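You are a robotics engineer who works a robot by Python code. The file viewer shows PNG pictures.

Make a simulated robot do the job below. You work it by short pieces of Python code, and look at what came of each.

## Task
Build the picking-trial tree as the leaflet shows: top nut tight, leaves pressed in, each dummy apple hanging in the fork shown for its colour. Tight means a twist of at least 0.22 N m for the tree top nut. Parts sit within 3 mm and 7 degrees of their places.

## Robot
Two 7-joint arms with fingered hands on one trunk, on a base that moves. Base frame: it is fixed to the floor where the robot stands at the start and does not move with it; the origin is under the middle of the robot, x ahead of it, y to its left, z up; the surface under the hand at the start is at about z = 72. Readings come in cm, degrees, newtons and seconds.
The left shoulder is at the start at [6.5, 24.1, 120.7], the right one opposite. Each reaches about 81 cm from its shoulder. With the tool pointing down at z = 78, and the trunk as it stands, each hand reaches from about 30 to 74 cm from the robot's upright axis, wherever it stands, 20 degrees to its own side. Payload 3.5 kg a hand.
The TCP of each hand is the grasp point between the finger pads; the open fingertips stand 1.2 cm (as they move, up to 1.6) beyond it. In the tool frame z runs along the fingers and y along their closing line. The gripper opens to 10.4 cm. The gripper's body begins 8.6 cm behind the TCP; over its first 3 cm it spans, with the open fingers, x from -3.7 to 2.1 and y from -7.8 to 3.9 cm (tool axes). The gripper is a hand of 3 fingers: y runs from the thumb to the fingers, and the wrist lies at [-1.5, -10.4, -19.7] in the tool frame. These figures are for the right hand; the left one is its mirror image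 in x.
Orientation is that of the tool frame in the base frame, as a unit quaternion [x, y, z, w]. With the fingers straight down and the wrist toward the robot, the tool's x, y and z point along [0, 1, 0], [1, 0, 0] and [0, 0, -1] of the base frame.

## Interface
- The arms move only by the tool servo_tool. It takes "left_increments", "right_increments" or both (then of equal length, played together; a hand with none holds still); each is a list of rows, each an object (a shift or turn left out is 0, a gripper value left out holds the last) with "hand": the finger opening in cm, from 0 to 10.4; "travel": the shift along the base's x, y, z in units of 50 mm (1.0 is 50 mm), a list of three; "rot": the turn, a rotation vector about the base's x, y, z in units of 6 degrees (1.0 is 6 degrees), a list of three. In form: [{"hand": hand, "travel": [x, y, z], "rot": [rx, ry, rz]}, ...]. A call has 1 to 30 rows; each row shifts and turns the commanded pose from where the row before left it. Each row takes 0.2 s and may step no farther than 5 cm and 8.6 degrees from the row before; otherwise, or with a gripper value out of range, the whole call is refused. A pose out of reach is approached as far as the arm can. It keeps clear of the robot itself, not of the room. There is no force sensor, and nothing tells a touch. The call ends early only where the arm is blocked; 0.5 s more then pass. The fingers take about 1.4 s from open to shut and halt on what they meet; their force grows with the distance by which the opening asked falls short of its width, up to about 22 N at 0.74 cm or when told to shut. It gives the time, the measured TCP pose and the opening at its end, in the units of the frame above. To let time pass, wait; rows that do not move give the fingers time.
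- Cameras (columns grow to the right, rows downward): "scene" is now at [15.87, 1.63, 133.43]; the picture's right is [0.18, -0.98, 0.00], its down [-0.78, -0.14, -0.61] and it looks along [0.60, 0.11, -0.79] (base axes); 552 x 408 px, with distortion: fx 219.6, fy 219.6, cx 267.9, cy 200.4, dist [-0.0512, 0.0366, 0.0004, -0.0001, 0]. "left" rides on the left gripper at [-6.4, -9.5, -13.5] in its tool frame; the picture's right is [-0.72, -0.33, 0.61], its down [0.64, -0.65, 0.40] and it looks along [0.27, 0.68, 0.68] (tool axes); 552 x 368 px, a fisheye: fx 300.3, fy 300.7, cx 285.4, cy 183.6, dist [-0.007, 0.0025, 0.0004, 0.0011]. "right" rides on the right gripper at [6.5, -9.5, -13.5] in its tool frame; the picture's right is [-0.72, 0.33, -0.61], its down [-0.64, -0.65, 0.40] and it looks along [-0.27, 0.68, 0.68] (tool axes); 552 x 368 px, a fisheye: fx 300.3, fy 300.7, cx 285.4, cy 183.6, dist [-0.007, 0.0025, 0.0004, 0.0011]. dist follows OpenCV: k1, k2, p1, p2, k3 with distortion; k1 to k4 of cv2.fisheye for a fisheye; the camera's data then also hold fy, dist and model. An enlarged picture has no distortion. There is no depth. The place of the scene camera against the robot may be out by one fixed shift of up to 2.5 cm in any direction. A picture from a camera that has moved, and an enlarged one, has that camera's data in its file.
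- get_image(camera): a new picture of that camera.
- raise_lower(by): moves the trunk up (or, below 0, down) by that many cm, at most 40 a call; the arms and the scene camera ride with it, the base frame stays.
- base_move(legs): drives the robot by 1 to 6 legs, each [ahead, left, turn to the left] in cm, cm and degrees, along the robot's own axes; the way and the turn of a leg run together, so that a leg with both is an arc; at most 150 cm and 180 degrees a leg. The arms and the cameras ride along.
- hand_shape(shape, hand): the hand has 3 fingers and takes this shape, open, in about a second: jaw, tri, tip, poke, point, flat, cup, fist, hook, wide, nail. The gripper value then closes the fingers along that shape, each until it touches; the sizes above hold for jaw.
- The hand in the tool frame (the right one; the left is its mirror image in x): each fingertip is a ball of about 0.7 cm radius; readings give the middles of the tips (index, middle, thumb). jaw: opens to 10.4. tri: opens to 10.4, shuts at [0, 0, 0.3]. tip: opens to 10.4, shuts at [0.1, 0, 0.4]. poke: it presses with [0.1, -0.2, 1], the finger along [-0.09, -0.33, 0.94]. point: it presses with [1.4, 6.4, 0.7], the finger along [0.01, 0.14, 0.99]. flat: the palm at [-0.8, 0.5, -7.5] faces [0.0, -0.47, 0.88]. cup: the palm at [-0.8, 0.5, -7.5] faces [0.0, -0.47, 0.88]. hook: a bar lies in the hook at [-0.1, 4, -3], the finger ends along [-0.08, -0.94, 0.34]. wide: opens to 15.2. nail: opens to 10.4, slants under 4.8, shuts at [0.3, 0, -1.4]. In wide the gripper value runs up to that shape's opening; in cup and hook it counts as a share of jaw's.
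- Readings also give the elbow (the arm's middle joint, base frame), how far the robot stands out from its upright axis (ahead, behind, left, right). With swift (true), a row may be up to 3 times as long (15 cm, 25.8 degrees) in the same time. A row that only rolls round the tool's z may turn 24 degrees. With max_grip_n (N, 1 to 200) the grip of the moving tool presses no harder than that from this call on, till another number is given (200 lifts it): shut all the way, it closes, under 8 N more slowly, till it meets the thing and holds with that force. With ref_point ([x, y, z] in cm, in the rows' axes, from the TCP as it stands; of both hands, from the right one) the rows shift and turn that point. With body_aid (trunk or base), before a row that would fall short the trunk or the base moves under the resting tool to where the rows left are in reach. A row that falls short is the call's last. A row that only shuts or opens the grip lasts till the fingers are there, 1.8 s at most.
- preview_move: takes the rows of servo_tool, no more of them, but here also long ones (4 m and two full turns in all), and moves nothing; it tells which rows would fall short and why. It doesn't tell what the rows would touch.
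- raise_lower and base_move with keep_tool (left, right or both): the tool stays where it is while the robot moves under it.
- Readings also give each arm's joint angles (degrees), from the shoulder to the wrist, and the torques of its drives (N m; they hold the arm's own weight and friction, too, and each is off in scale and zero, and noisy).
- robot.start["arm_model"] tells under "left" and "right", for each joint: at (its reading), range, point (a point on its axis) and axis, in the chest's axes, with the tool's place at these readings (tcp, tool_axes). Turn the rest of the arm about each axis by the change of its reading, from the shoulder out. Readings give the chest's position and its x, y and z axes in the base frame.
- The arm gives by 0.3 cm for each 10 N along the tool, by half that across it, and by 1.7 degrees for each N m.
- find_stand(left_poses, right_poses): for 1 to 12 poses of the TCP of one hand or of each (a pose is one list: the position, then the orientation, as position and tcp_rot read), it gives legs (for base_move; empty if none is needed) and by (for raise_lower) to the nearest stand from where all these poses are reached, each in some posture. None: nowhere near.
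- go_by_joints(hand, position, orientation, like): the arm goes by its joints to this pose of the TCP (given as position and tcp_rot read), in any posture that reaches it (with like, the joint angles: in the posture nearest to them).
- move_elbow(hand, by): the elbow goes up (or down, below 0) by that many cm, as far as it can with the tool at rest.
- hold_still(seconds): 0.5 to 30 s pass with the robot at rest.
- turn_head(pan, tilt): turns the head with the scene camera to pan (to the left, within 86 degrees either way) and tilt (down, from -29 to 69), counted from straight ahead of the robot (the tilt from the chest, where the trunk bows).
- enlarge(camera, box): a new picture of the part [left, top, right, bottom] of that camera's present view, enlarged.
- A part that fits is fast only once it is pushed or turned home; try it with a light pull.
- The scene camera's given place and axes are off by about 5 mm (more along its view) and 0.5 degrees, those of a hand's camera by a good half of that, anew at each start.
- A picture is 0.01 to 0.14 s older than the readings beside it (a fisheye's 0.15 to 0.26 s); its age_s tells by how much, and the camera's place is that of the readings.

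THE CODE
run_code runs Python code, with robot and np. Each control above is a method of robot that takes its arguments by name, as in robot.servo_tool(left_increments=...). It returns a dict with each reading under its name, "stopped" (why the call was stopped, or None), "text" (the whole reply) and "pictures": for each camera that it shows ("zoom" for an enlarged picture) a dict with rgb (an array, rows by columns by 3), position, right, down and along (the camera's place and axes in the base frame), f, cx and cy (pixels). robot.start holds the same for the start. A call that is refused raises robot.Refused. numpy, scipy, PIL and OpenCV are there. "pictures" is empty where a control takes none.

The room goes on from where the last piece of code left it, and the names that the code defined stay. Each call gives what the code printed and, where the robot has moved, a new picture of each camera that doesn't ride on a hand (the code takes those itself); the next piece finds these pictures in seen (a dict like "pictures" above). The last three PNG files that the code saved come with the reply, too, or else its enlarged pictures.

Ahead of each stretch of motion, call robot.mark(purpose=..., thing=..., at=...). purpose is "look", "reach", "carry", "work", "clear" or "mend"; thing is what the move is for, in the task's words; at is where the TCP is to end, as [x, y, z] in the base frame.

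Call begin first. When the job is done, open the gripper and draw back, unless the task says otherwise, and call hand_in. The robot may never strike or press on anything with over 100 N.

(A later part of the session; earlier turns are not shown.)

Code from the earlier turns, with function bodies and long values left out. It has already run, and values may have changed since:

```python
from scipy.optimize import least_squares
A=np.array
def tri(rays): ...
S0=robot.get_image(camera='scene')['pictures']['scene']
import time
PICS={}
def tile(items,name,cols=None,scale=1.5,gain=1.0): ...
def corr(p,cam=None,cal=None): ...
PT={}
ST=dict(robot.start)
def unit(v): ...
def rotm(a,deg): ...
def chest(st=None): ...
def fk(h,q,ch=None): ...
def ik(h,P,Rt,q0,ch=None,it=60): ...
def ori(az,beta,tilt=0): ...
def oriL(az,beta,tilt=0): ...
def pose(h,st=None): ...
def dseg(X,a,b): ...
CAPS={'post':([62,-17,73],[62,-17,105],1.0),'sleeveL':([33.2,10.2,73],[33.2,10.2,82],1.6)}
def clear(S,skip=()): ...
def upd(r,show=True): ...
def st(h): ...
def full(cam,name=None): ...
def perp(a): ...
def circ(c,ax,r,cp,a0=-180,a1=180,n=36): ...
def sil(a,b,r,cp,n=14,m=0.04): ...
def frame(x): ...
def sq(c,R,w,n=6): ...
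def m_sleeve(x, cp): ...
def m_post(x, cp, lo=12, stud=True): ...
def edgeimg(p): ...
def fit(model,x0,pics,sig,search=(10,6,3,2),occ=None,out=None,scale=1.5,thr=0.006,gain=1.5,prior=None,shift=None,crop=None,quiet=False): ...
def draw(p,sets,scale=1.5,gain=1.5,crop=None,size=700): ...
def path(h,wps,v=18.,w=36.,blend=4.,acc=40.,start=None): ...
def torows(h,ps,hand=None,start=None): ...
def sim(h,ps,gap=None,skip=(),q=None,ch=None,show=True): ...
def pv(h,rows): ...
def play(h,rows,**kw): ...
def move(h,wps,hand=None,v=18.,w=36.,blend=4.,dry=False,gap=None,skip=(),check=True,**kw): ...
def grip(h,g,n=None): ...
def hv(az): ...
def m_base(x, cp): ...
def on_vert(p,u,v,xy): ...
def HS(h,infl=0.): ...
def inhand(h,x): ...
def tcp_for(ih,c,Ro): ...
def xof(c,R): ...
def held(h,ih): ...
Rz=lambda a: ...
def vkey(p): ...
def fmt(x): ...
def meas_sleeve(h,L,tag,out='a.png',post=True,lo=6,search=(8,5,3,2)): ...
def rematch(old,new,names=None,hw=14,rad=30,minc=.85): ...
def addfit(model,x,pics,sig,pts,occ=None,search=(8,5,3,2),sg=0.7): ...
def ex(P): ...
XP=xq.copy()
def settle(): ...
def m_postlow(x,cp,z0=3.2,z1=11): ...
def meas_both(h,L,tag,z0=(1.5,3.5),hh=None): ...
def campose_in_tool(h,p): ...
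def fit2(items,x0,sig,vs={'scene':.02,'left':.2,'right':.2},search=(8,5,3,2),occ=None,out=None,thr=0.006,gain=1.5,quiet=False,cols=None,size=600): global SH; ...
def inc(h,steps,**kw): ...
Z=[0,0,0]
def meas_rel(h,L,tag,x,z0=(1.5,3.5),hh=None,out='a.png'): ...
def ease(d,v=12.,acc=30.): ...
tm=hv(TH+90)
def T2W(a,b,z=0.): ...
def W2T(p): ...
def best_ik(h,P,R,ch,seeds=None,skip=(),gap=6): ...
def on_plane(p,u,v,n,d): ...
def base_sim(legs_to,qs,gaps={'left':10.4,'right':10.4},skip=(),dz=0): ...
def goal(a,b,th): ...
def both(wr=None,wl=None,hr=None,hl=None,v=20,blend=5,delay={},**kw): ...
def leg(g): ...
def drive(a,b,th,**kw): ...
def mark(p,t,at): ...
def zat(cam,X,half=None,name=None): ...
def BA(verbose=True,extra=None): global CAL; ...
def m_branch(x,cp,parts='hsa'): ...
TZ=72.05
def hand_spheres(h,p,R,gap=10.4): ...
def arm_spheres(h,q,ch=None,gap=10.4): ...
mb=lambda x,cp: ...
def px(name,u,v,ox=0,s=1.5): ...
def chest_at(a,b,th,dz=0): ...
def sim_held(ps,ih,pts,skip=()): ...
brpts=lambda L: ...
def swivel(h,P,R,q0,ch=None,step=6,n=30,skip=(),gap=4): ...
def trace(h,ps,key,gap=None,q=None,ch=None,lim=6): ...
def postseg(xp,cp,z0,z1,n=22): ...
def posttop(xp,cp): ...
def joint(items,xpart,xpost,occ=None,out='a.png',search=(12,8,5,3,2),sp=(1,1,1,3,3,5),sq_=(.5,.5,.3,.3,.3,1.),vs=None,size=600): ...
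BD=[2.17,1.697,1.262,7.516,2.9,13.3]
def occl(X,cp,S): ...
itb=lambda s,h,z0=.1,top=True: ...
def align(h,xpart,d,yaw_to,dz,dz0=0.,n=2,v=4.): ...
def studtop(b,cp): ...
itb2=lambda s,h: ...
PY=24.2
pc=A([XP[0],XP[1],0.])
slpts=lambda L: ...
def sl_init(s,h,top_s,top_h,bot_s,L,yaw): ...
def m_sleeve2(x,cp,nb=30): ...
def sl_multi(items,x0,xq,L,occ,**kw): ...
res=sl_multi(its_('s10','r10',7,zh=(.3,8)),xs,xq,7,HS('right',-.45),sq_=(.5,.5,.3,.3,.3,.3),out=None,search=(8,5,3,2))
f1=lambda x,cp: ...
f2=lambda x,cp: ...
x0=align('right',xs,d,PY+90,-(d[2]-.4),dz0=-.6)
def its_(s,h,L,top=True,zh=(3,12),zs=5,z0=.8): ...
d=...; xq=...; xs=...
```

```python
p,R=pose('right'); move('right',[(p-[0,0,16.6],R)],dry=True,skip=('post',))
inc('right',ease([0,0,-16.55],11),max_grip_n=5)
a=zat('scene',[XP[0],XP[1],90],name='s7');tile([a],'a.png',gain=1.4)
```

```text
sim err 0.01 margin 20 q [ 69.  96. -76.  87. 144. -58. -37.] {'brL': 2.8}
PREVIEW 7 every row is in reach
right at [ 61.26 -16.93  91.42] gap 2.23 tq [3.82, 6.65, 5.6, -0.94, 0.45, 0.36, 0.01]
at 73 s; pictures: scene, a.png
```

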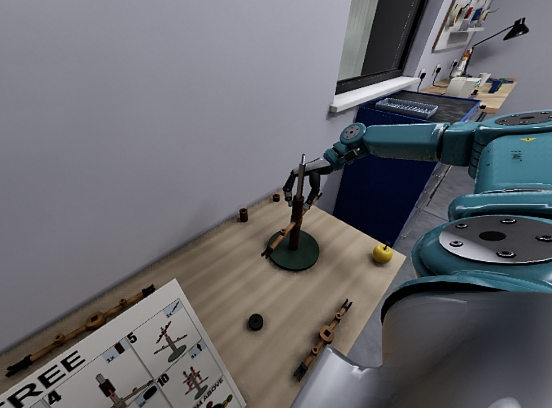

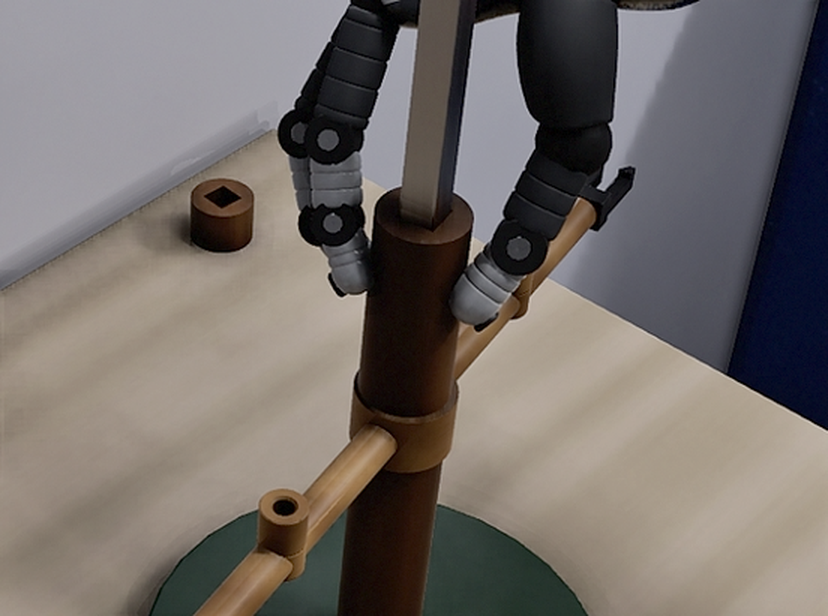

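```python
zat('scene',PT['mid'],name='s11_mid',half=60)
BDM=[2.17,1.697,1.262,6.25,2.9,10.6]
mbm=lambda x,cp:m_branch([*x[:6],*BDM],cp,'hsab')
xmid=fit2([('s11_mid',mbm),('s5_mid',mbm),('l5_app',mbm),('r5_app',mbm)],[*PT['mid'][:2],72.1,0,0,97.8],[1,1,.3,0,0,3],vs={'scene':.15,'right':.1,'left':.1},search=(8,5,3,2))
LF0=T2W(37.9,6.2,72.3); LFv=T2W(52.9,6.2,98.75)-LF0; LFu=tm*42.2
def search_stand(h,poses,stands,skip=('table',),gap=5.5,top=6,seeds=None):
    s=1 if h=='right' else -1; out=[]
    for sd in stands:
        ch=chest_at(*sd); tot=99; info=[]
        for P_,R_ in poses:
            best=None
            for q0 in seeds or([60,35,-60,70,60,-70,40],):
                for t in swivel(h,P_,R_,A(q0,float)*A([1,1,s,1,s,1,s]),ch,step=8,n=12):
                    c=clear(arm_spheres(h,t[0],ch,gap)[28:],skip); sc=min(min(c.values()),t[1]/4)
                    if best is None or sc>best[0]: best=(sc,t[0].round(0),W2T(t[2]).round(0),{k:v for k,v in c.items() if v<7})
            if best is None: tot=-99; break
            tot=min(tot,best[0]); info.append(best)
        if tot>-99: out.append((round(tot,1),sd,info))
    out.sort(key=lambda t:-t[0])
    for o in out[:top]: print(o[0],o[1],[(i[1].tolist(),i[2].tolist(),i[3]) for i in o[2]])
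    return out
Gm=A([xmid[0],xmid[1],TZ+1.85]); t0=time.time()
print('left'); o=search_stand('left',[(Gm,oriL(xmid[5]-180,65))],[(13.2,b,th,dz) for b in(0,8,16) for th in(0,-20,-40) for dz in(-6,0,6,12)],top=8)
print('right'); o=search_stand('right',[(Gm,ori(xmid[5],62))],[(13.2,b,th,dz) for b in(-8,4,16) for th in(20,40,60) for dz in(-6,4)]); print(time.time()-t0)
```

```text
fit [68.865, 37.877, 72.182, 0.0, 0.0, 97.438]
  sd [0.066, 0.063, 0.072, 0.038] inl ['142/156', '148/156', '141/155', '105/117'] {'left': [-0.05, 0.02, -0.0], 'right': [0.03, -0.05, 0.02], 'scene': [0.03, 0.05, -0.04]}
left
2.1 (13.2, 0, -20, -6) [([98.0, 7.0, 136.0, 89.0, -45.0, -70.0, -99.0], [59.0, 15.0, 111.0], {'leaflet': 4.6, 'wall': 5.5, 'aY': 2.1, 'aG1': 3.3})]
2.1 (13.2, 0, -20, 0) [([81.0, 6.0, 132.0, 73.0, -36.0, -67.0, -91.0], [55.0, 16.0, 110.0], {'leaflet': 2.6, 'wall': 5.4, 'aY': 2.1, 'aG1': 3.3})]
2.1 (13.2, 0, -40, -6) [([97.0, 38.0, 138.0, 94.0, -50.0, -78.0, -109.0], [65.0, 14.0, 111.0], {'wall': 5.4, 'aY': 2.1, 'aG1': 3.3})]
2.1 (13.2, 0, -40, 0) [([71.0, 26.0, 135.0, 81.0, -29.0, -82.0, -94.0], [60.0, 11.0, 107.0], {'leaflet': 4.5, 'wall': 5.4, 'aY': 2.1, 'aG1': 3.3})]
2.1 (13.2, 8, -20, -6) [([97.0, -7.0, 135.0, 94.0, -36.0, -68.0, -94.0], [57.0, 16.0, 111.0], {'leaflet': 3.4, 'wall': 5.5, 'aY': 2.1, 'aG1': 3.3})]
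2.1 (13.2, 8, -40, -6) [([98.0, 23.0, 138.0, 103.0, -40.0, -77.0, -108.0], [64.0, 14.0, 112.0], {'wall': 5.4, 'aY': 2.1, 'aG1': 3.3})]
2.1 (13.2, 8, -40, 0) [([80.0, 17.0, 139.0, 90.0, -29.0, -76.0, -98.0], [60.0, 13.0, 110.0], {'leaflet': 5.2, 'wall': 5.4, 'aY': 2.1, 'aG1': 3.3})]
2.1 (13.2, 8, -40, 6) [([62.0, 13.0, 135.0, 73.0, -18.0, -70.0, -89.0], [56.0, 15.0, 110.0], {'leaflet': 2.6, 'wall': 5.4, 'aY': 2.1, 'aG1': 3.3})]
right
2.5 (13.2, -8, 40, -6) [([60.0, 23.0, -68.0, 70.0, 11.0, -60.0, 113.0], [58.0, -14.0, 97.0], {'leaflet': 6.5, 'wall': 6.3, 'aR1': 2.5, 'aY': 2.8, 'brL': 4.8})]
2.5 (13.2, -8, 60, -6) [([30.0, 45.0, -36.0, 94.0, 6.0, -67.0, 113.0], [61.0, -15.0, 94.0], {'wall': 6.3, 'aR1': 2.5, 'aY': 2.8, 'brL': 4.1})]
2.5 (13.2, -8, 60, 4) [([23.0, 19.0, -13.0, 64.0, -13.0, -46.0, 94.0], [51.0, -10.0, 98.0], {'leaflet': 2.8, 'wall': 6.3, 'aR1': 2.5, 'aY': 2.8, 'brL': 6.1})]
2.5 (13.2, 4, 20, -6) [([61.0, 14.0, -72.0, 68.0, 14.0, -53.0, 101.0], [53.0, -12.0, 96.0], {'leaflet': 4.4, 'wall': 6.3, 'aR1': 2.5, 'aY': 2.8, 'brL': 3.4})]
2.5 (13.2, 4, 40, -6) [([48.0, 44.0, -63.0, 94.0, 10.0, -61.0, 114.0], [59.0, -14.0, 97.0], {'leaflet': 6.7, 'wall': 6.3, 'aR1': 2.5, 'aY': 2.8, 'brL': 5.2})]
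2.5 (13.2, 4, 40, 4) [([35.0, 26.0, -51.0, 64.0, -1.0, -42.0, 106.0], [52.0, -10.0, 101.0], {'leaflet': 2.6, 'wall': 6.3, 'aR1': 2.5, 'aY': 2.8})]
2.9275403022766113
at 73 s; pictures: 347_zoom.png
```

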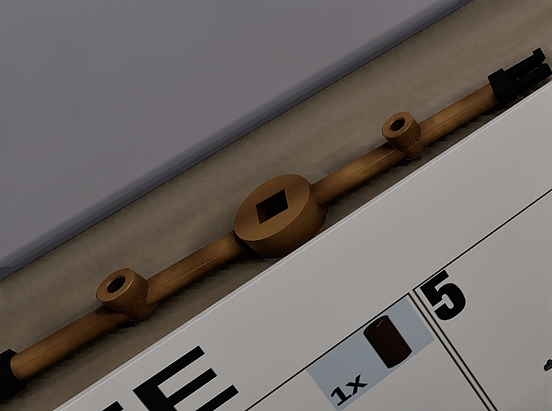

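```python
CAPS['slM']=(pc+[0,0,74],pc+[0,0,92],1.7)
p,R=pose('right'); azm=xmid[5]; Rg=ori(azm,63); Gm=A([xmid[0],xmid[1],TZ+1.87])-hv(azm)*.1
wr0=[(p-hv(121)*4+[0,0,5],R),([61,-21,111],ori(105,60)),([60,-10,112],ori(80,62))]
qa,_,_=sim('right',path('right',wr0,22),gap=5.5)
for sd in((13.2,4,30,-6),(13.2,4,40,-6),(13.2,10,30,-6),(13.2,10,40,-6),(13.2,16,30,-6),(13.2,16,45,-6),(13.2,-4,40,-6),(11,10,45,-6)):
    print(sd); ch=chest_at(*sd); P0,R0_,_,_=fk('right',qa,ch)
    ps=path('right',[(Gm+T2W(0,-7,22),Rg),(Gm+[0,0,8],Rg),(Gm,Rg)],20,36,6,start=(P0,R0_))
    print('  start',W2T(P0).round(0),end=' '); q,_,_=sim('right',ps,gap=5.5,q=qa,ch=ch,skip=('table',)); print('     elbow',W2T(fk('right',q,ch)[2][3]).round(0))
```

```text
sim err 0.02 margin 20 q [ 64. 114. -34. 124. 103. -56.  57.] {'post': 1.4, 'brL': 4.2, 'slM': 0.7}
(13.2, 4, 30, -6)
  start [ 69. -11. 112.] sim err 0.02 margin 15 q [ 48.  25. -54.  83.   8. -61.  96.] {'leaflet': 4.0, 'wall': 4.8, 'post': -6.9, 'aR1': 2.6, 'aY': 2.8, 'brL': 0.2, 'slM': 4.7}
     elbow [ 54. -13.  93.]
(13.2, 4, 40, -6)
  start [ 71.  -1. 112.] sim err 0.02 margin 14 q [ 38.  38. -47.  94.   8. -63. 102.] {'leaflet': 4.9, 'wall': 4.8, 'post': -1.6, 'aR1': 2.6, 'aY': 2.8, 'brL': 1.1}
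     elbow [ 57. -14.  94.]
(13.2, 10, 30, -6)
  start [ 69.  -5. 112.] sim err 0.02 margin 15 q [ 41.  34. -50.  92.  10. -60.  94.] {'leaflet': 3.8, 'wall': 4.8, 'post': -3.0, 'aR1': 2.6, 'aY': 2.8, 'brL': 0.1}
     elbow [ 53. -13.  93.]
(13.2, 10, 40, -6)
  start [ 71.   5. 112.] sim err 0.02 margin 13 q [ 33.  50. -47. 102.  10. -60. 107.] {'leaflet': 4.7, 'wall': 4.8, 'post': 1.7, 'aR1': 2.6, 'aY': 2.8, 'brL': 3.4}
     elbow [ 57. -13.  96.]
(13.2, 16, 30, -6)
  start [ 69.   1. 112.] sim err 0.02 margin 15 q [ 35.  44. -47.  99.  13. -56.  95.] {'leaflet': 3.3, 'wall': 4.8, 'post': 1.3, 'aR1': 2.6, 'aY': 2.8, 'brL': 1.7}
     elbow [ 52. -12.  94.]
(13.2, 16, 45, -6)
  start [ 71.  16. 112.] sim err 0.01 margin 10 q [ 41.  73. -70. 111.   6. -51. 133.] {'leaflet': 5.3, 'wall': 4.8, 'aR1': 2.6, 'aY': 2.8}
     elbow [ 61. -11. 105.]
(13.2, -4, 40, -6)
  start [ 71.  -9. 112.] sim err 0.01 margin 15 q [ 49.  26. -53.  80.   6. -63. 103.] {'leaflet': 5.0, 'wall': 4.8, 'post': -4.0, 'aR1': 2.6, 'aY': 2.8, 'brL': 1.3, 'slM': 5.8}
     elbow [ 57. -14.  94.]
(11, 10, 45, -6)
  start [ 69.  10. 112.] sim err 0.02 margin 14 q [ 34.  59. -51. 102.  12. -55. 115.] {'leaflet': 4.9, 'wall': 4.8, 'post': 4.8, 'aR1': 2.6, 'aY': 2.8}
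     elbow [ 58. -13.  99.]
at 73 s; pictures: none, as the robot has not moved
```

```python
base_sim(goal(13.2,15.9,41),{'right':qa,'left':A(ST['left_joint angles'])},gaps={'right':5.5,'left':10.4})
mark('clear','medium trunk sleeve',[60,-10,112])
grip('right',5.5)
move('right',wr0,v=22,blend=6,gap=5.5)
mark('reach','middle branch',Gm)
drive(13.2,15.9,41); st('right')
wr=[(Gm+T2W(0,-5,22),Rg),(Gm+[0,0,9],Rg),(Gm+[0,0,4],Rg)]
move('right',wr,v=20,blend=6,gap=5.5,dry=True)
```

```text
right {'wall': 8.2, 'post': 6.2} tcp end (table) [ 70.91  12.41 112.  ] elbow [ 48.22 -23.13 122.66]
left {'leaflet': 10.8} tcp end (table) [ 24.27  64.94 110.05] elbow [ -2.12  68.61 110.09]
gap 5.44 [[0.73, 3.48, 0.35], [-1.01, 3.59, 0.4], [-0.06, -3.57, 0.35]] p [ 61.25 -16.95  91.39]
sim err 0.02 margin 19 q [ 64. 114. -34. 125. 104. -56.  57.] {'post': 1.4, 'brL': 4.2, 'slM': 0.7}
right at [ 59.85 -10.12 111.98] err [-0.15 -0.12 -0.02] [-0.26 -0.14  0.59] gap 5.47 q [ 73. 110. -39. 125. 100. -61.  58.] t 77.1
base [9.39, 17.96, 52.5] goal [9.59, 18.31, 53.06] table [12.94 15.6 ] 40.4 chest [13.19, 23.08, 115.08] t 79.3
right p [ 66.49  26.1  111.97] z [-0.22  0.42 -0.88] y [0.89 0.46 0.  ] gap 5.47 q [ 73. 110. -39. 125. 100. -61.  58.] elbow [ 52. -13. 121.] t 79.3
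sim err 0.01 margin 12 q [ 44.  69. -64. 113.  15. -55. 120.] {'leaflet': 4.8, 'table': 4.2, 'wall': 4.8, 'aR1': 5.8, 'aY': 3.1}
PREVIEW 12 every row is in reach
at 79 s; pictures: scene
```

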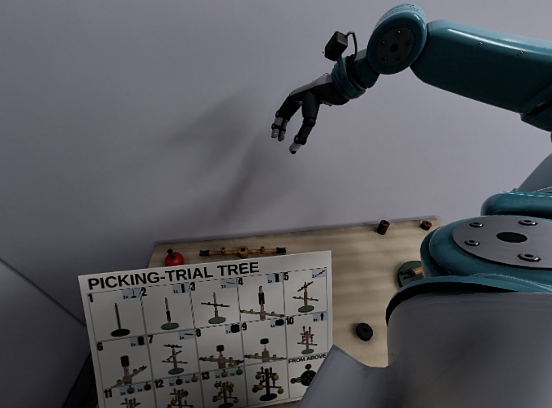

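```python
move('right',wr,v=18,blend=6,gap=5.5,check=False); settle(); st('right')
zat('right',Gm,name='r12',half=120)
xm2=fit2([('r12',mbm)],xmid,[1,1,.1,0,0,3],occ=HS('right'),out='a.png',vs={'right':.01},search=(14,8,5,3,2),size=800); print('moved',xm2[:3]-xmid[:3])
```

```text
right at [68.75 37.74 77.65] err [-0.13 -0.04 -0.27] [ 0.06 -0.16  0.19] gap 5.48 q [ 43.  69. -63. 113.  14. -55. 120.] t 82.4
right p [68.67 37.85 77.75] z [-0.06  0.45 -0.89] y [0.99 0.13 0.01] gap 5.48 q [ 43.  69. -63. 113.  15. -55. 120.] elbow [ 60.  -0. 104.] t 82.9
fit [68.845, 37.94, 72.263, 0.0, 0.0, 97.462]
  sd [0.022, 0.015, 0.039, 0.046] inl ['72/77'] {'right': [0.0, -0.0, -0.0]}
moved [-0.02  0.06  0.08]
at 83 s; pictures: scene, a.png
```

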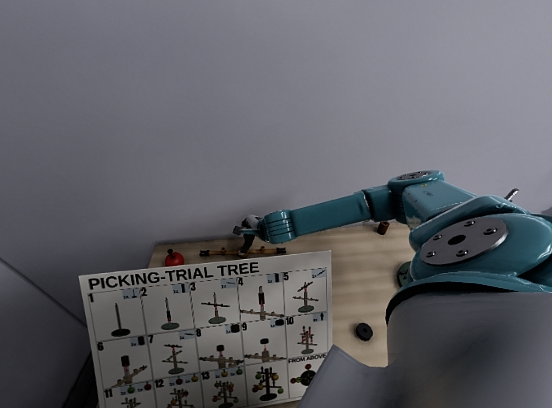

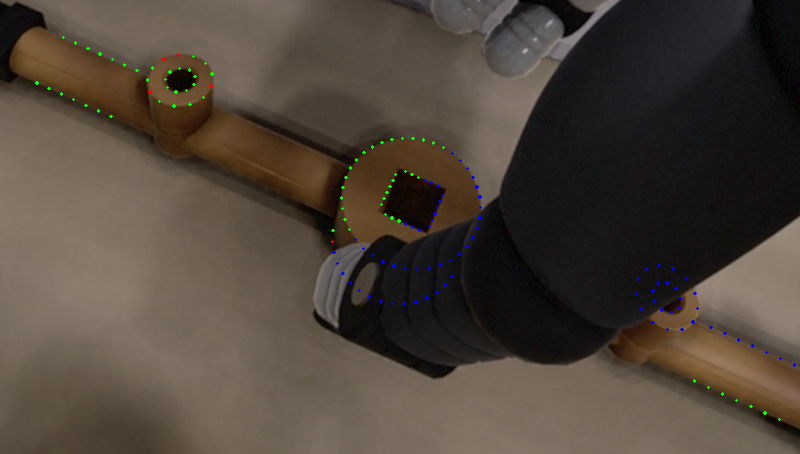

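```python
G=A([xm2[0],xm2[1],TZ+1.9])-hv(azm)*.12
move('right',[(G,Rg)],v=8,gap=5.5)
grip('right',0,10)
IH=inhand('right',[*xm2[:2],TZ+.05,0,0,xm2[5]])
# head model
smp=[(chest(robot.start),robot.start['head pan, tilt'],A(S0['position'])),(chest(),ST['head pan, tilt'],A(full('scene')['position']))]
def headpos(ch,pt,w): return ch[0]+ch[1]@(A([w[0],0,w[1]])+Rz(pt[0])@rotm([0,1,0],pt[1])@A([w[2],w[3],w[4]]))
HW=least_squares(lambda w:np.r_[np.concatenate([headpos(c,pt,w)-x for c,pt,x in smp]),(w-A([0,15,6,0,6]))*.01],[0,15,6,0,6.]).x; print(HW)
def los(cp,X,S):
    return round(float((dseg(S[:,:3],cp,X)-S[:,3]).min()),1)
Pt,Rt=tcp_for(IH,[XP[0],XP[1],107.6],Rz(PY))
for sd in((13,-22,0,-6),(13,-26,0,-6),(8,-26,0,-6),(8,-26,10,-6),(4,-26,0,-6),(8,-26,0,0),(8,-20,-10,-6),(13,-26,15,-6),(4,-18,0,-6),(8,-26,0,6)):
    ch=chest_at(*sd); cp=headpos(ch,(0,30),HW); q,e=ik('right',Pt,Rt,[70,50,-50,110,40,-90,100],ch); S=arm_spheres('right',q,ch,2.7)
    d_=W2T(cp-Pt); print(sd,q.round(0),round(e,1),'los',los(cp,Pt-[0,0,1.5],S[28:]),'cam az',round(np.degrees(np.arctan2(d_[1],d_[0]))),'el',round(np.degrees(np.arctan2(d_[2],np.hypot(*d_[:2])))),'dist head-arm',round((np.linalg.norm(S[:-20,:3]-cp,axis=1)-S[:-20,3]).min()),W2T(fk('right',q,ch)[2][3]).round(0))
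```

```text
sim err 0.01 margin 32 q [ 40.  65. -64. 107.  10. -51. 122.] {'leaflet': 4.6, 'table': 0.2, 'wall': 4.8, 'aR1': 2.6, 'aY': 2.8}
right at [69.06 37.99 73.89] err [ 0.2   0.17 -0.06] [-0.05  0.22 -0.38] gap 5.48 q [ 40.  65. -64. 106.  11. -51. 121.] t 84.0
gap 2.8 [[0.65, 1.67, 0.46], [-1.11, 2.15, 0.32], [-0.04, -2.56, 0.3]] p [69.04 37.99 73.91]
[ 0.09 19.13 10.28 -0.01  4.51]
(13, -22, 0, -6) [ 170.   -4. -127.  115.  119.  -75.  172.] 0.3 los -0.7 cam az 162 el 42 dist head-arm 7 [ 33. -42. 142.]
(13, -26, 0, -6) [ 169.  -11. -125.  109.  124.  -76.  171.] 0.0 los -0.6 cam az 172 el 43 dist head-arm 8 [ 33. -42. 141.]
(8, -26, 0, -6) [ 130.    4.  -97.   98.   89. -114.  172.] 1.0 los 1.5 cam az 173 el 37 dist head-arm 13 [ 43. -49. 129.]
(8, -26, 10, -6) [ 168.   -4. -136.  111.  121.  -75.  171.] 0.0 los 0.4 cam az 166 el 36 dist head-arm 12 [ 33. -42. 141.]
(4, -26, 0, -6) [ 127.    3.  -97.   92.   82. -114.  168.] 0.0 los 1.5 cam az 174 el 34 dist head-arm 16 [ 39. -49. 128.]
(8, -26, 0, 0) [ 115.    4.  -97.   98.   78. -114.  172.] 1.4 los 0.7 cam az 174 el 42 dist head-arm 18 [ 43. -50. 130.]
(8, -20, -10, -6) [ 126.    3.  -93.  100.   81. -114.  166.] 0.0 los 0.5 cam az 168 el 36 dist head-arm 12 [ 39. -49. 128.]
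(13, -26, 15, -6) [ 170.    3. -132.  117.  125.  -82.  172.] 2.4 los 1.3 cam az 160 el 40 dist head-arm 9 [ 39. -44. 142.]
(4, -18, 0, -6) [ 126.   18.  -97.  105.   80. -114.  166.] 0.0 los 1.2 cam az 160 el 32 dist head-arm 16 [ 39. -49. 127.]
(8, -26, 0, 6) [ 101.    4.  -97.   96.   66. -114.  171.] 1.1 los -0.2 cam az 174 el 46 dist head-arm 24 [ 43. -50. 130.]
at 86 s; pictures: scene
```

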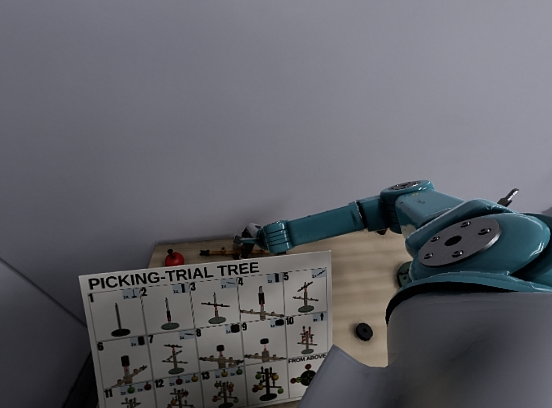

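```python
def scan(h,Pt,Rt,stands,drop=13,seed=(70,50,-50,100,40,-90,100),top=12,minlos=1.,target=None,azc=None):
    s=1 if h=='right' else -1; out=[]; target=Pt-[0,0,2] if target is None else target
    for sd in stands:
        ch=chest_at(*sd); cp=headpos(ch,(0,30),HW); best=None
        for t in swivel(h,Pt,Rt,A(seed,float)*A([1,1,s,1,s,1,s]),ch,step=8,n=14):
            S=arm_spheres(h,t[0],ch,2.7); l=los(cp,target,S[28:]); hd=(np.linalg.norm(S[:-20,:3]-cp,axis=1)-S[:-20,3]).min()
            sc=min(t[1],25)-(10 if l<minlos else 0)-(20 if hd<9 else 0)
            if best is None or sc>best[0]: best=(sc,t[0].round(0).tolist(),l,round(hd),W2T(t[2]).round(0).tolist())
        d_=W2T(cp-Pt)
        if best: out.append((round(best[0]),sd,round(np.degrees(np.arctan2(d_[1],d_[0]))%360),round(np.degrees(np.arctan2(d_[2],np.hypot(*d_[:2])))),*best[1:]))
    out.sort(key=lambda t:-t[0])
    for o in out[:top]: print(o)
    return out
o=scan('right',Pt,Rt,[(a,b,th,dz) for a in(4,13) for b in(-12,0,14) for th in(-20,0,20) for dz in(-6,6,16)],top=25)
```

```text
(25, (4, 0, -20, -6), 146, 28, [134.0, 19.0, -110.0, 98.0, 77.0, -87.0, 143.0], 1.4, 21, [24.0, -41.0, 130.0])
(25, (4, 14, -20, -6), 132, 23, [119.0, 39.0, -94.0, 95.0, 61.0, -90.0, 121.0], 1.7, 31, [20.0, -36.0, 123.0])
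(25, (13, 14, -20, -6), 124, 26, [135.0, 51.0, -109.0, 117.0, 69.0, -88.0, 131.0], 1.4, 26, [22.0, -38.0, 126.0])
(22, (4, 14, 0, -6), 126, 22, [148.0, 71.0, -122.0, 116.0, 64.0, -93.0, 126.0], 1.9, 36, [22.0, -38.0, 123.0])
(21, (4, -12, -20, -6), 163, 31, [135.0, 0.0, -108.0, 89.0, 84.0, -91.0, 151.0], 1.7, 17, [28.0, -44.0, 131.0])
(19, (4, 0, 0, -6), 137, 26, [146.0, 47.0, -122.0, 120.0, 77.0, -96.0, 151.0], 1.4, 25, [29.0, -45.0, 130.0])
(17, (4, 14, 20, -6), 123, 19, [88.0, 112.0, -56.0, 127.0, 63.0, -98.0, 117.0], 2.1, 43, [22.0, -36.0, 118.0])
(17, (4, 14, 20, 6), 128, 29, [94.0, 107.0, -91.0, 127.0, 45.0, -87.0, 129.0], 1.1, 47, [21.0, -37.0, 127.0])
(15, (4, 0, -20, 6), 148, 37, [103.0, 20.0, -102.0, 93.0, 54.0, -89.0, 143.0], 0.2, 31, [25.0, -41.0, 131.0])
(15, (4, 0, -20, 16), 149, 43, [75.0, 17.0, -89.0, 81.0, 32.0, -88.0, 135.0], -1.5, 40, [22.0, -39.0, 130.0])
(15, (4, 14, -20, 6), 135, 33, [87.0, 36.0, -80.0, 89.0, 40.0, -86.0, 119.0], 0.8, 39, [19.0, -34.0, 124.0])
(15, (4, 14, -20, 16), 137, 38, [42.0, 2.0, -12.0, 76.0, -16.0, -81.0, 76.0], 0.2, 47, [18.0, -18.0, 116.0])
(15, (4, 14, 0, 6), 131, 31, [88.0, 70.0, -83.0, 112.0, 44.0, -90.0, 128.0], 0.9, 42, [21.0, -38.0, 126.0])
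(15, (4, 14, 0, 16), 133, 37, [26.0, 6.0, 16.0, 102.0, -22.0, -88.0, 62.0], 0.2, 49, [22.0, -14.0, 111.0])
(15, (4, 14, 20, 16), 131, 36, [66.0, 98.0, -90.0, 119.0, 34.0, -74.0, 147.0], 0.4, 52, [24.0, -37.0, 137.0])
(15, (13, 14, -20, 6), 127, 36, [92.0, 51.0, -88.0, 113.0, 44.0, -90.0, 129.0], 0.4, 34, [21.0, -38.0, 126.0])
(15, (13, 14, -20, 16), 130, 42, [47.0, 39.0, -51.0, 102.0, 17.0, -90.0, 111.0], -0.3, 43, [19.0, -32.0, 121.0])
(12, (4, -12, -20, 16), 162, 46, [82.0, -1.0, -100.0, 74.0, 42.0, -91.0, 148.0], -2.2, 37, [27.0, -43.0, 132.0])
(11, (13, 14, 0, 16), 126, 40, [70.0, 78.0, -90.0, 123.0, 31.0, -83.0, 143.0], -0.1, 45, [24.0, -39.0, 134.0])
(10, (4, 0, 0, 16), 144, 42, [77.0, 46.0, -94.0, 106.0, 36.0, -95.0, 150.0], -0.9, 41, [28.0, -44.0, 132.0])
(10, (13, 0, -20, 16), 142, 48, [80.0, 28.0, -98.0, 107.0, 35.0, -95.0, 150.0], -2.8, 35, [28.0, -44.0, 132.0])
(9, (4, -12, -20, 6), 162, 41, [106.0, 1.0, -105.0, 85.0, 62.0, -93.0, 153.0], -0.3, 27, [29.0, -44.0, 132.0])
(9, (4, -12, 0, -6), 151, 30, [134.0, 28.0, -106.0, 113.0, 81.0, -106.0, 163.0], 1.4, 17, [36.0, -48.0, 130.0])
(9, (4, 0, 20, 16), 141, 40, [14.0, -4.0, 24.0, 125.0, -37.0, -96.0, 64.0], -1.6, 43, [23.0, -18.0, 108.0])
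(9, (13, 14, 0, -6), 118, 23, [159.0, 86.0, -123.0, 134.0, 65.0, -106.0, 124.0], 1.8, 32, [25.0, -40.0, 118.0])
at 86 s; pictures: none, as the robot has not moved
```

```python
p,R=pose('right')
wr0=[(p+[0,0,8],R),(T2W(74,18,100),ori(92,63)),(T2W(66,20,113),ori(80,63))]
ps=path('right',wr0,20,36,6); qa,_,_=sim('right',ps,gap=2.8); sim_held(ps,IH,brpts(13.2))
for sd in((6,-4,-22,-6),(10,-4,-28,-6),(12,-6,-32,-6),(12,0,-30,-6),(8,-8,-30,-6)):
    print(sd); base_sim(goal(*sd[:3]),{'right':qa,'left':A(ST['left_joint angles'])},gaps={'right':2.8,'left':10.4})
    ch=chest_at(*sd); P0,R0_,_,_=fk('right',qa,ch)
    ps=path('right',[(Pt+[0,0,2.5],Rt),(Pt,Rt)],20,36,3,start=(P0,R0_)); q,_,_=sim('right',ps,gap=2.8,q=qa,ch=ch)
    cp=headpos(ch,(0,30),HW); S=arm_spheres('right',q,ch,2.7); print('   los',los(cp,Pt-[0,0,2],S[28:]),'az',np.degrees(np.arctan2(*W2T(cp-Pt)[1::-1])).round(),'head',(np.linalg.norm(S[:-20,:3]-cp,axis=1)-S[:-20,3]).min().round())
    sim('right',path('right',[(Pt-[0,0,14.2],Rt)],start=(Pt,Rt)),gap=2.8,q=q,ch=ch)
```

```text
sim err 0.01 margin 0 q [ 119.   69.  -71.  138.   75. -114.  129.] {'leaflet': 4.9, 'table': 0.9, 'wall': 4.9, 'aR1': 3.3, 'aY': 2.9}
held {'table': 0.7, 'aR2': 4.3}
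(6, -4, -22, -6)
right {'post': 5.6} tcp end (table) [ 34.45 -49.01 113.  ] elbow [  5.82 -59.1  119.82]
left {'leaflet': 7.4} tcp end (table) [ 55.1    8.55 110.15] elbow [ 46.23  33.87 110.34]
sim err 0.01 margin 0 q [ 117.   15.  -87.   99.   63. -107.  142.] {'post': 1.7}
   los 1.4 az 151.0 head 17.0
sim err 0.01 margin 8 q [ 103.   15.  -98.  103.   50. -100.  153.] {'post': 0.0, 'slM': 0.9}
(10, -4, -28, -6)
right {'post': 4.6} tcp end (table) [ 33.59 -51.74 113.  ] elbow [  4.06 -58.78 119.82]
left {'leaflet': 5.6} tcp end (table) [ 60.14   3.35 110.15] elbow [ 53.96  29.46 110.34]
sim err 0.01 margin 0 q [ 118.   11.  -86.  103.   66. -107.  144.] {'post': 1.7}
   los 1.1 az 151.0 head 14.0
sim err 0.01 margin 8 q [ 105.   11.  -99.  107.   52. -100.  155.] {'post': 0.0, 'slM': 0.9}
(12, -6, -32, -6)
right {'post': 4.5} tcp end (table) [ 32.2  -55.27 113.  ] elbow [  2.25 -60.23 119.82]
left {'leaflet': 5.6} tcp end (table) [ 62.53  -2.17 110.15] elbow [ 58.19  24.31 110.34]
sim err 0.01 margin 0 q [ 120.    5.  -86.  102.   68. -107.  147.] {'post': 1.7}
   los 0.5 az 155.0 head 11.0
sim err 0.01 margin 9 q [ 107.    4. -101.  107.   54. -100.  158.] {'post': 0.0, 'slM': 0.9}
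(12, 0, -30, -6)
right {'post': 5.0} tcp end (table) [ 33.91 -48.53 113.  ] elbow [  4.15 -54.54 119.82]
left {'leaflet': 5.7} tcp end (table) [ 62.36   5.6  110.15] elbow [ 57.11  31.91 110.34]
sim err 0.01 margin 0 q [ 116.   17.  -84.  107.   64. -107.  141.] {'post': 1.7}
   los 0.9 az 144.0 head 14.0
sim err 0.01 margin 9 q [ 103.   17.  -97.  112.   49. -100.  151.] {'post': 0.0, 'slM': 0.9}
(8, -8, -30, -6)
right {'post': 5.0} tcp end (table) [ 29.91 -56.53 113.  ] elbow [  0.15 -62.54 119.82]
left {'leaflet': 5.6} tcp end (table) [ 58.36  -2.4  110.15] elbow [ 53.11  23.91 110.34]
sim err 0.02 margin 0 q [ 119.    0.  -88.   92.   66. -105.  144.] {'post': 1.7}
   los 1.3 az 160.0 head 15.0
sim err 0.01 margin 10 q [ 106.   -1. -100.   97.   54.  -98.  155.] {'post': 0.0, 'slM': 0.9}
at 86 s; pictures: none, as the robot has not moved
```

```python
wr0=[(p+[0,0,8],R),(T2W(74.5,22,100),ori(96,63)),(T2W(72,27,112),ori(96,63))]
ps=path('right',wr0,20,36,6); qa,_,_=sim('right',ps,gap=2.8); sim_held(ps,IH,brpts(13.2)); print(pv('right',torows('right',ps)))
for sd in((6,-4,-22,-6),(8,-4,-26,-6)):
    print(sd); base_sim(goal(*sd[:3]),{'right':qa,'left':A(ST['left_joint angles'])},gaps={'right':2.8,'left':10.4})
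    ch=chest_at(*sd); P0,R0_,_,_=fk('right',qa,ch); print('az',np.degrees(np.arctan2(R0_[1,2],R0_[0,2])))
    ps=path('right',[(Pt+[0,0,2.5],Rt),(Pt,Rt)],20,36,3,start=(P0,R0_)); q,_,_=sim('right',ps,gap=2.8,q=qa,ch=ch)
    cp=headpos(ch,(0,30),HW); S=arm_spheres('right',q,ch,2.7); print('   los',los(cp,Pt-[0,0,2],S[28:]),'az',np.degrees(np.arctan2(*W2T(cp-Pt)[1::-1])).round(),'head',(np.linalg.norm(S[:-20,:3]-cp,axis=1)-S[:-20,3]).min().round())
    sim('right',path('right',[(Pt-[0,0,14.2],Rt)],start=(Pt,Rt)),gap=2.8,q=q,ch=ch)
```

```text
sim err 0.01 margin 8 q [  87.   59.  -44.  122.   58. -107.  100.] {'leaflet': 4.9, 'table': 0.9, 'wall': 4.9, 'aR1': 3.3, 'aY': 2.9}
held {'table': 0.8, 'aR2': 4.3}
every row is in reach
(6, -4, -22, -6)
right {'leaflet': 11.0, 'wall': 8.3, 'post': 1.8} tcp end (table) [ 43.42 -51.08 112.  ] elbow [ 11.38 -58.75 113.04]
left {'leaflet': 7.4} tcp end (table) [ 55.1    8.55 110.15] elbow [ 46.23  33.87 110.34]
az 33.51101940498
sim err 0.01 margin 0 q [ 110.   14.  -79.   99.   57. -113.  138.] {'post': 1.7}
   los 1.4 az 151.0 head 17.0
sim err 0.01 margin 2 q [  96.   16.  -91.  103.   44. -105.  148.] {'post': 0.0, 'slM': 0.9}
(8, -4, -26, -6)
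right {'leaflet': 11.0, 'wall': 8.2, 'post': 1.4} tcp end (table) [ 42.05 -53.58 112.  ] elbow [  9.55 -58.99 113.04]
left {'leaflet': 5.8} tcp end (table) [ 57.85   5.09 110.15] elbow [ 50.77  30.98 110.34]
az 29.511019404979994
sim err 0.01 margin 0 q [ 110.   11.  -79.  100.   57. -113.  138.] {'post': 1.7}
   los 1.3 az 151.0 head 15.0
sim err 0.01 margin 2 q [  96.   12.  -91.  104.   44. -105.  148.] {'post': 0.0, 'slM': 0.9}
at 86 s; pictures: scene
```

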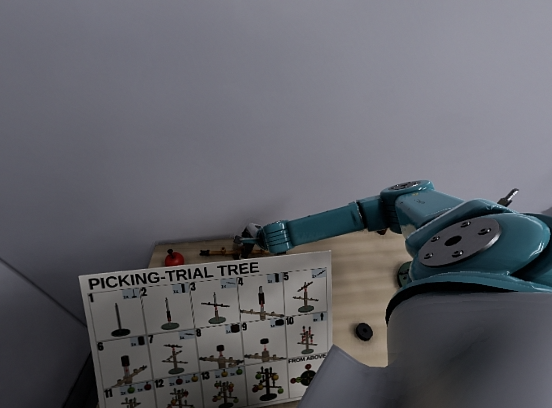

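```python
wr0=[(p+[0,0,8],R),(T2W(74.5,22,100),ori(96,63)),(T2W(71,27,109),ori(94,63))]
ps=path('right',wr0,20,36,6); qa,_,_=sim('right',ps,gap=2.8)
ch1=chest_at(12.94,15.6,40.4,0); qb,_=ik('right',ps[-1][0]+[0,0,6],ps[-1][1],qa,ch1); print(qb.round(0))
for sd in((8,-2,-24,0),(10,-2,-26,0)):
    best=99
    for t in np.linspace(0,1,20):
        s_=A([12.94,15.6,40.4,0])*(1-t)+A(sd)*t; best=min(best,clear(arm_spheres('right',qb,chest_at(*s_),2.8))['post'])
    print(sd,'post clearance in drive',best)
    ch=chest_at(*sd); P0,R0_,_,_=fk('right',qb,ch); print(W2T(P0))
    ps=path('right',[(Pt+[0,0,2.5],Rt),(Pt,Rt)],20,36,3,start=(P0,R0_)); q,_,_=sim('right',ps,gap=2.8,q=qb,ch=ch)
    cp=headpos(ch,(0,30),HW); S=arm_spheres('right',q,ch,2.7); print('   los',los(cp,Pt-[0,0,2],S[28:]),'az',np.degrees(np.arctan2(*W2T(cp-Pt)[1::-1])).round(),'elbow',W2T(fk('right',q,ch)[2][3]))
    sim('right',path('right',[(Pt-[0,0,14.2],Rt)],start=(Pt,Rt)),gap=2.8,q=q,ch=ch)
```

```text
sim err 0.01 margin 8 q [  83.   60.  -45.  127.   55. -107.  105.] {'leaflet': 4.9, 'table': 1.0, 'wall': 4.9, 'aR1': 3.3, 'aY': 3.0}
[  82.   57.  -48.  123.   54. -106.  104.]
(8, -2, -24, 0) post clearance in drive 6.2
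[ 43.37 -49.43 115.  ]
sim err 0.02 margin 0 q [  94.   16.  -76.  102.   44. -113.  134.] {'post': 1.7}
   los 0.4 az 148.0 elbow [ 28.84 -44.11 119.69]
sim err 0.01 margin 2 q [  81.   17.  -87.  101.   31. -102.  141.] {'post': 0.0, 'slM': 0.9}
(10, -2, -26, 0) post clearance in drive 6.1
[ 43.69 -50.64 115.  ]
sim err 0.01 margin 0 q [  95.   16.  -77.  105.   46. -113.  137.] {'post': 1.7}
   los -0.0 az 147.0 elbow [ 29.46 -44.71 120.4 ]
sim err 0.01 margin 2 q [  82.   17.  -90.  104.   32. -102.  144.] {'post': 0.0, 'slM': 0.9}
at 86 s; pictures: none, as the robot has not moved
```

```python
mark('carry','middle branch',[XP[0],XP[1],95.3])
wr0=[(p+[0,0,8],R),(T2W(74.5,22,100),ori(96,63)),(T2W(72,27,112.5),ori(95,63))]
move('right',wr0,v=20,blend=6)
upd(robot.move_elbow(hand='right',by=9)); st('right')
qa=A(ST['right_joint angles']); sd=(6,-3,-23,-6)
base_sim(goal(*sd[:3]),{'right':qa,'left':A(ST['left_joint angles'])},gaps={'right':2.8,'left':10.4})
ch=chest_at(*sd); P0,R0_,_,_=fk('right',qa,ch)
ps=path('right',[(Pt+[0,0,2.5],Rt),(Pt,Rt)],20,36,3,start=(P0,R0_)); q,_,_=sim('right',ps,gap=2.8,q=qa,ch=ch)
sim('right',path('right',[(Pt-[0,0,14.2],Rt)],start=(Pt,Rt)),gap=2.8,q=q,ch=ch)
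tile([full('right')],'a.png')
```

```text
sim err 0.01 margin 6 q [  88.   58.  -44.  122.   58. -109.  101.] {'leaflet': 4.9, 'table': 0.9, 'wall': 4.9, 'aR1': 3.3, 'aY': 3.0}
right at [ 64.54  41.37 112.64] err [-0.23 -0.08  0.14] [0.17 0.06 0.34] gap 2.63 q [  91.   59.  -46.  122.   60. -107.  101.] t 88.8
right p [ 64.5   41.4  112.63] z [-0.04  0.45 -0.89] y [ 1.    0.09 -0.  ] gap 2.68 q [134.  66. -98. 122.  71. -87. 110.] elbow [ 62.   4. 123.] t 90.5
right {'wall': 8.6, 'post': 4.6} tcp end (table) [ 42.55 -50.52 112.62] elbow [  5.57 -57.42 122.63]
left {'leaflet': 7.1} tcp end (table) [ 55.28   8.72 110.12] elbow [ 46.82  34.26 110.38]
sim err 0.01 margin 18 q [127.  15. -99.  98.  72. -97. 144.] {'post': 1.7}
sim err 0.01 margin 14 q [ 113.   13. -110.  103.   58.  -90.  158.] {'post': 0.0, 'slM': 0.9}
at 91 s; pictures: scene, a.png
```

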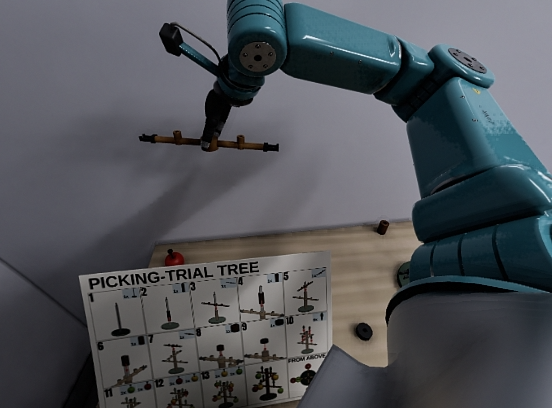

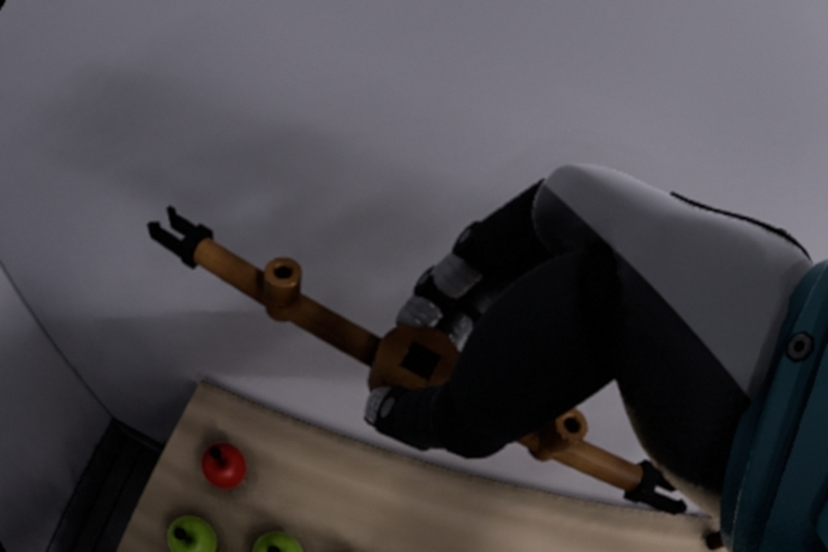

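```python
drive(6,-3,-23)
def look_at(X,pan=None):
    c,C=chest(); hd=ST['robot x, y, heading'][2]; pt=[0,30]
    for _ in range(4):
        d=C.T@(A(X,float)-headpos((c,C),pt,HW)); pt=[np.degrees(np.arctan2(d[1],d[0])),np.degrees(np.arctan2(-d[2],np.hypot(d[0],d[1])))]
    pt=[float(np.clip(round(pt[0]),-85,85)),float(np.clip(round(pt[1]),-28,68))]
    upd(robot.turn_head(pan=pt[0],tilt=pt[1])); print('head',pt)
Pt=Pt+[0,0,.6]
move('right',[(Pt+[0,0,2.2],Rt),(Pt,Rt)],v=18,blend=3)
look_at([XP[0],XP[1],97]); settle()
a=zat('scene',XP[:3]+[0,0,3],name='s13');b=zat('right',XP[:3]+[0,0,4],name='r13',half=110)
tile([a,b],'a.png',gain=1.4); print(fmt(held('right',IH)))
```

```text
base [5.9, -2.17, -12.9] goal [6.49, -1.68, -10.94] table [ 5.32 -3.35] -25.0 chest [12.43, -3.48, 115.01] t 94.3
sim err 0.01 margin 18 q [127.  12. -98.  95.  72. -96. 142.] {'post': 2.1}
right at [ 61.09 -17.12 109.86] err [-0.16  0.13 -0.15] [ 0.11 -0.23  0.24] gap 2.61 q [127.  12. -98.  96.  72. -96. 143.] t 96.9
head [-2.0, 32.0]
[60.96, -16.96, 108.06, 0.11, -0.23, 24.44]
at 99 s; pictures: scene, a.png
```

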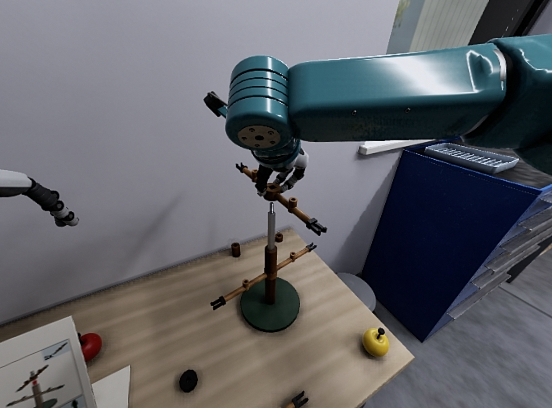

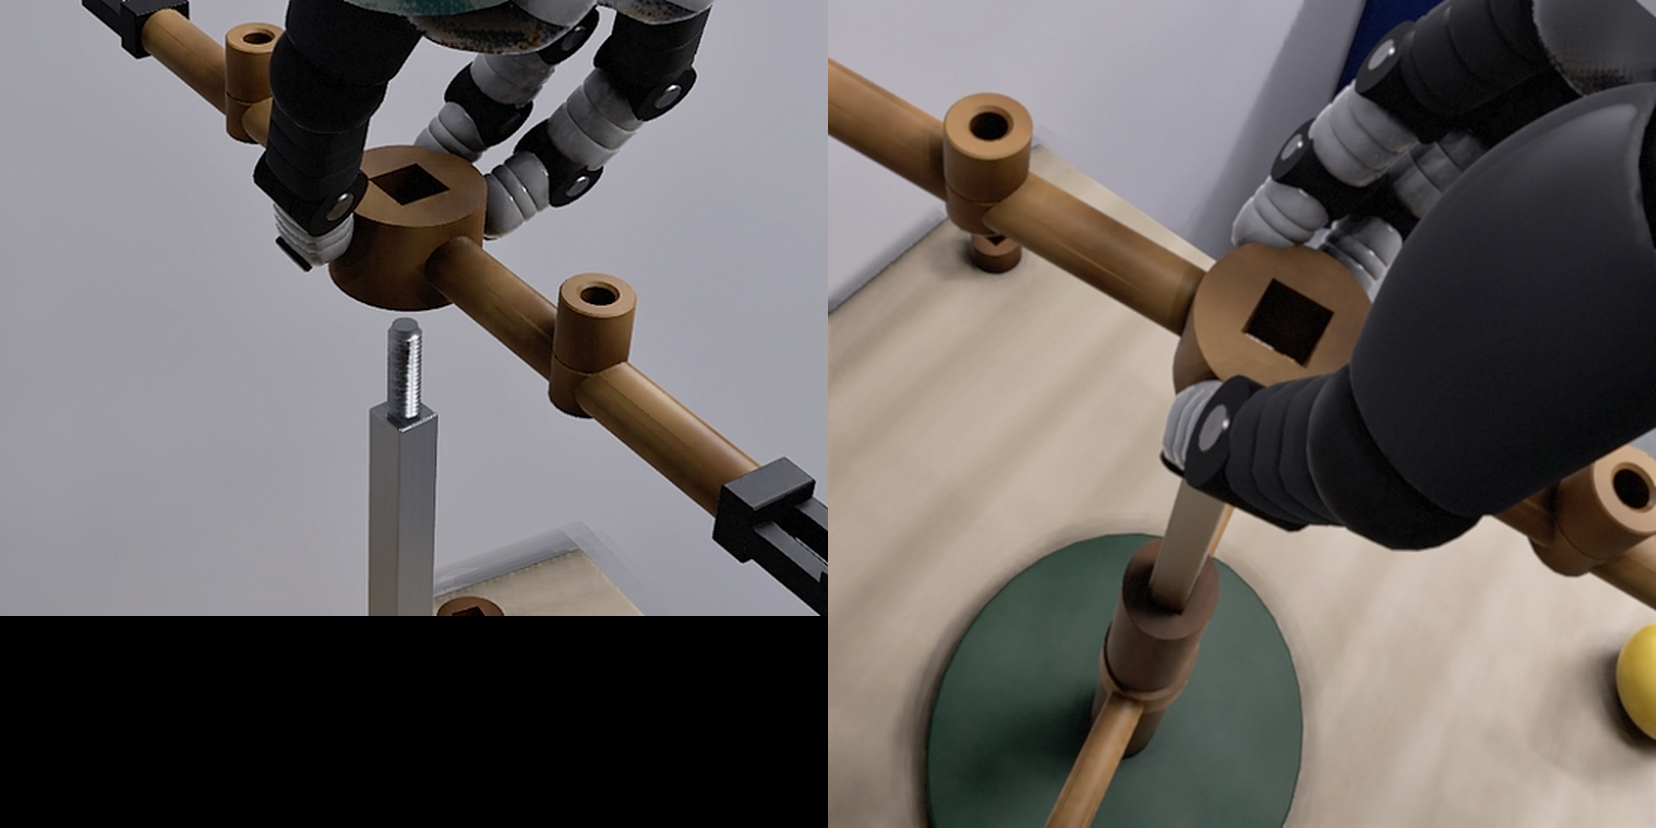

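```python
def br_init(s,h,hub,s1,s2,roll=0):
    T=lambda a:tri([px(s,*a[0]),px(h,*a[1],828)])
    (c,e0),(a,e1),(b,e2)=T(hub),T(s1),T(s2); print(fmt(e0),fmt(e1),fmt(e2))
    e=unit(a-b); z=unit(A([0,0,1.])-e*e[2]); z=rotm(e,roll)@z; return xof(c-z*2.17,np.stack([e,np.cross(z,e),z],1))
x0=br_init('s13','r13',((410,184),(1288,322)),((257,38),(990,124)),((598,295),(1633,487)),roll=3); print(fmt(x0))
t_=on_vert(corr(PICS['s13']),404/1.5,415/1.5,XP); print(t_)
def itb(s,h,BD,top=True,zh=(3,10),z0=.1,stud=False,zs=5):
    ex_=lambda b,cp:(studtop(b,cp) if stud else [])
    return [(s,lambda a,b,cp:m_branch([*a,*BD],cp,'hsab')+postseg(b,cp,z0,zs)+(posttop(b,cp) if top else [])+ex_(b,cp)),(h,lambda a,b,cp:m_branch([*a,*BD],cp,'hs')+postseg(b,cp,*zh)+ex_(b,cp))]
xb,xq,d=joint(itb('s13','r13',BDM),x0,[*t_,0,0,PY],occ=HS('right',-.35),sq_=(.5,.5,.3,.3,.3,.3),size=750,sp=(1,1,1,5,5,5))
```

```text
[0.07, 0.07] [0.1, 0.1] [0.08, 0.08]
[60.92, -16.77, 108.25, 4.0, -2.33, 19.43]
[ 61.2  -16.92 104.05]
fit [60.996, -16.969, 108.23, 1.533, -3.367, 19.463, 61.335, -17.119, 104.234, -0.011, -0.31, 24.345]
  sd [0.032, 0.034, 0.038, 0.199, 0.117, 0.106, 0.039, 0.034, 0.046, 0.118, 0.186, 0.25] inl ['193/227', '101/114'] {'right': [0.0, 0.01, -0.01], 'scene': [-0.12, -0.15, 0.09]}
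OFFSET part-post [-0.32  0.15  4.  ] tilt [ 1.54 -3.06] yaw -4.88
at 99 s; pictures: a.png
```

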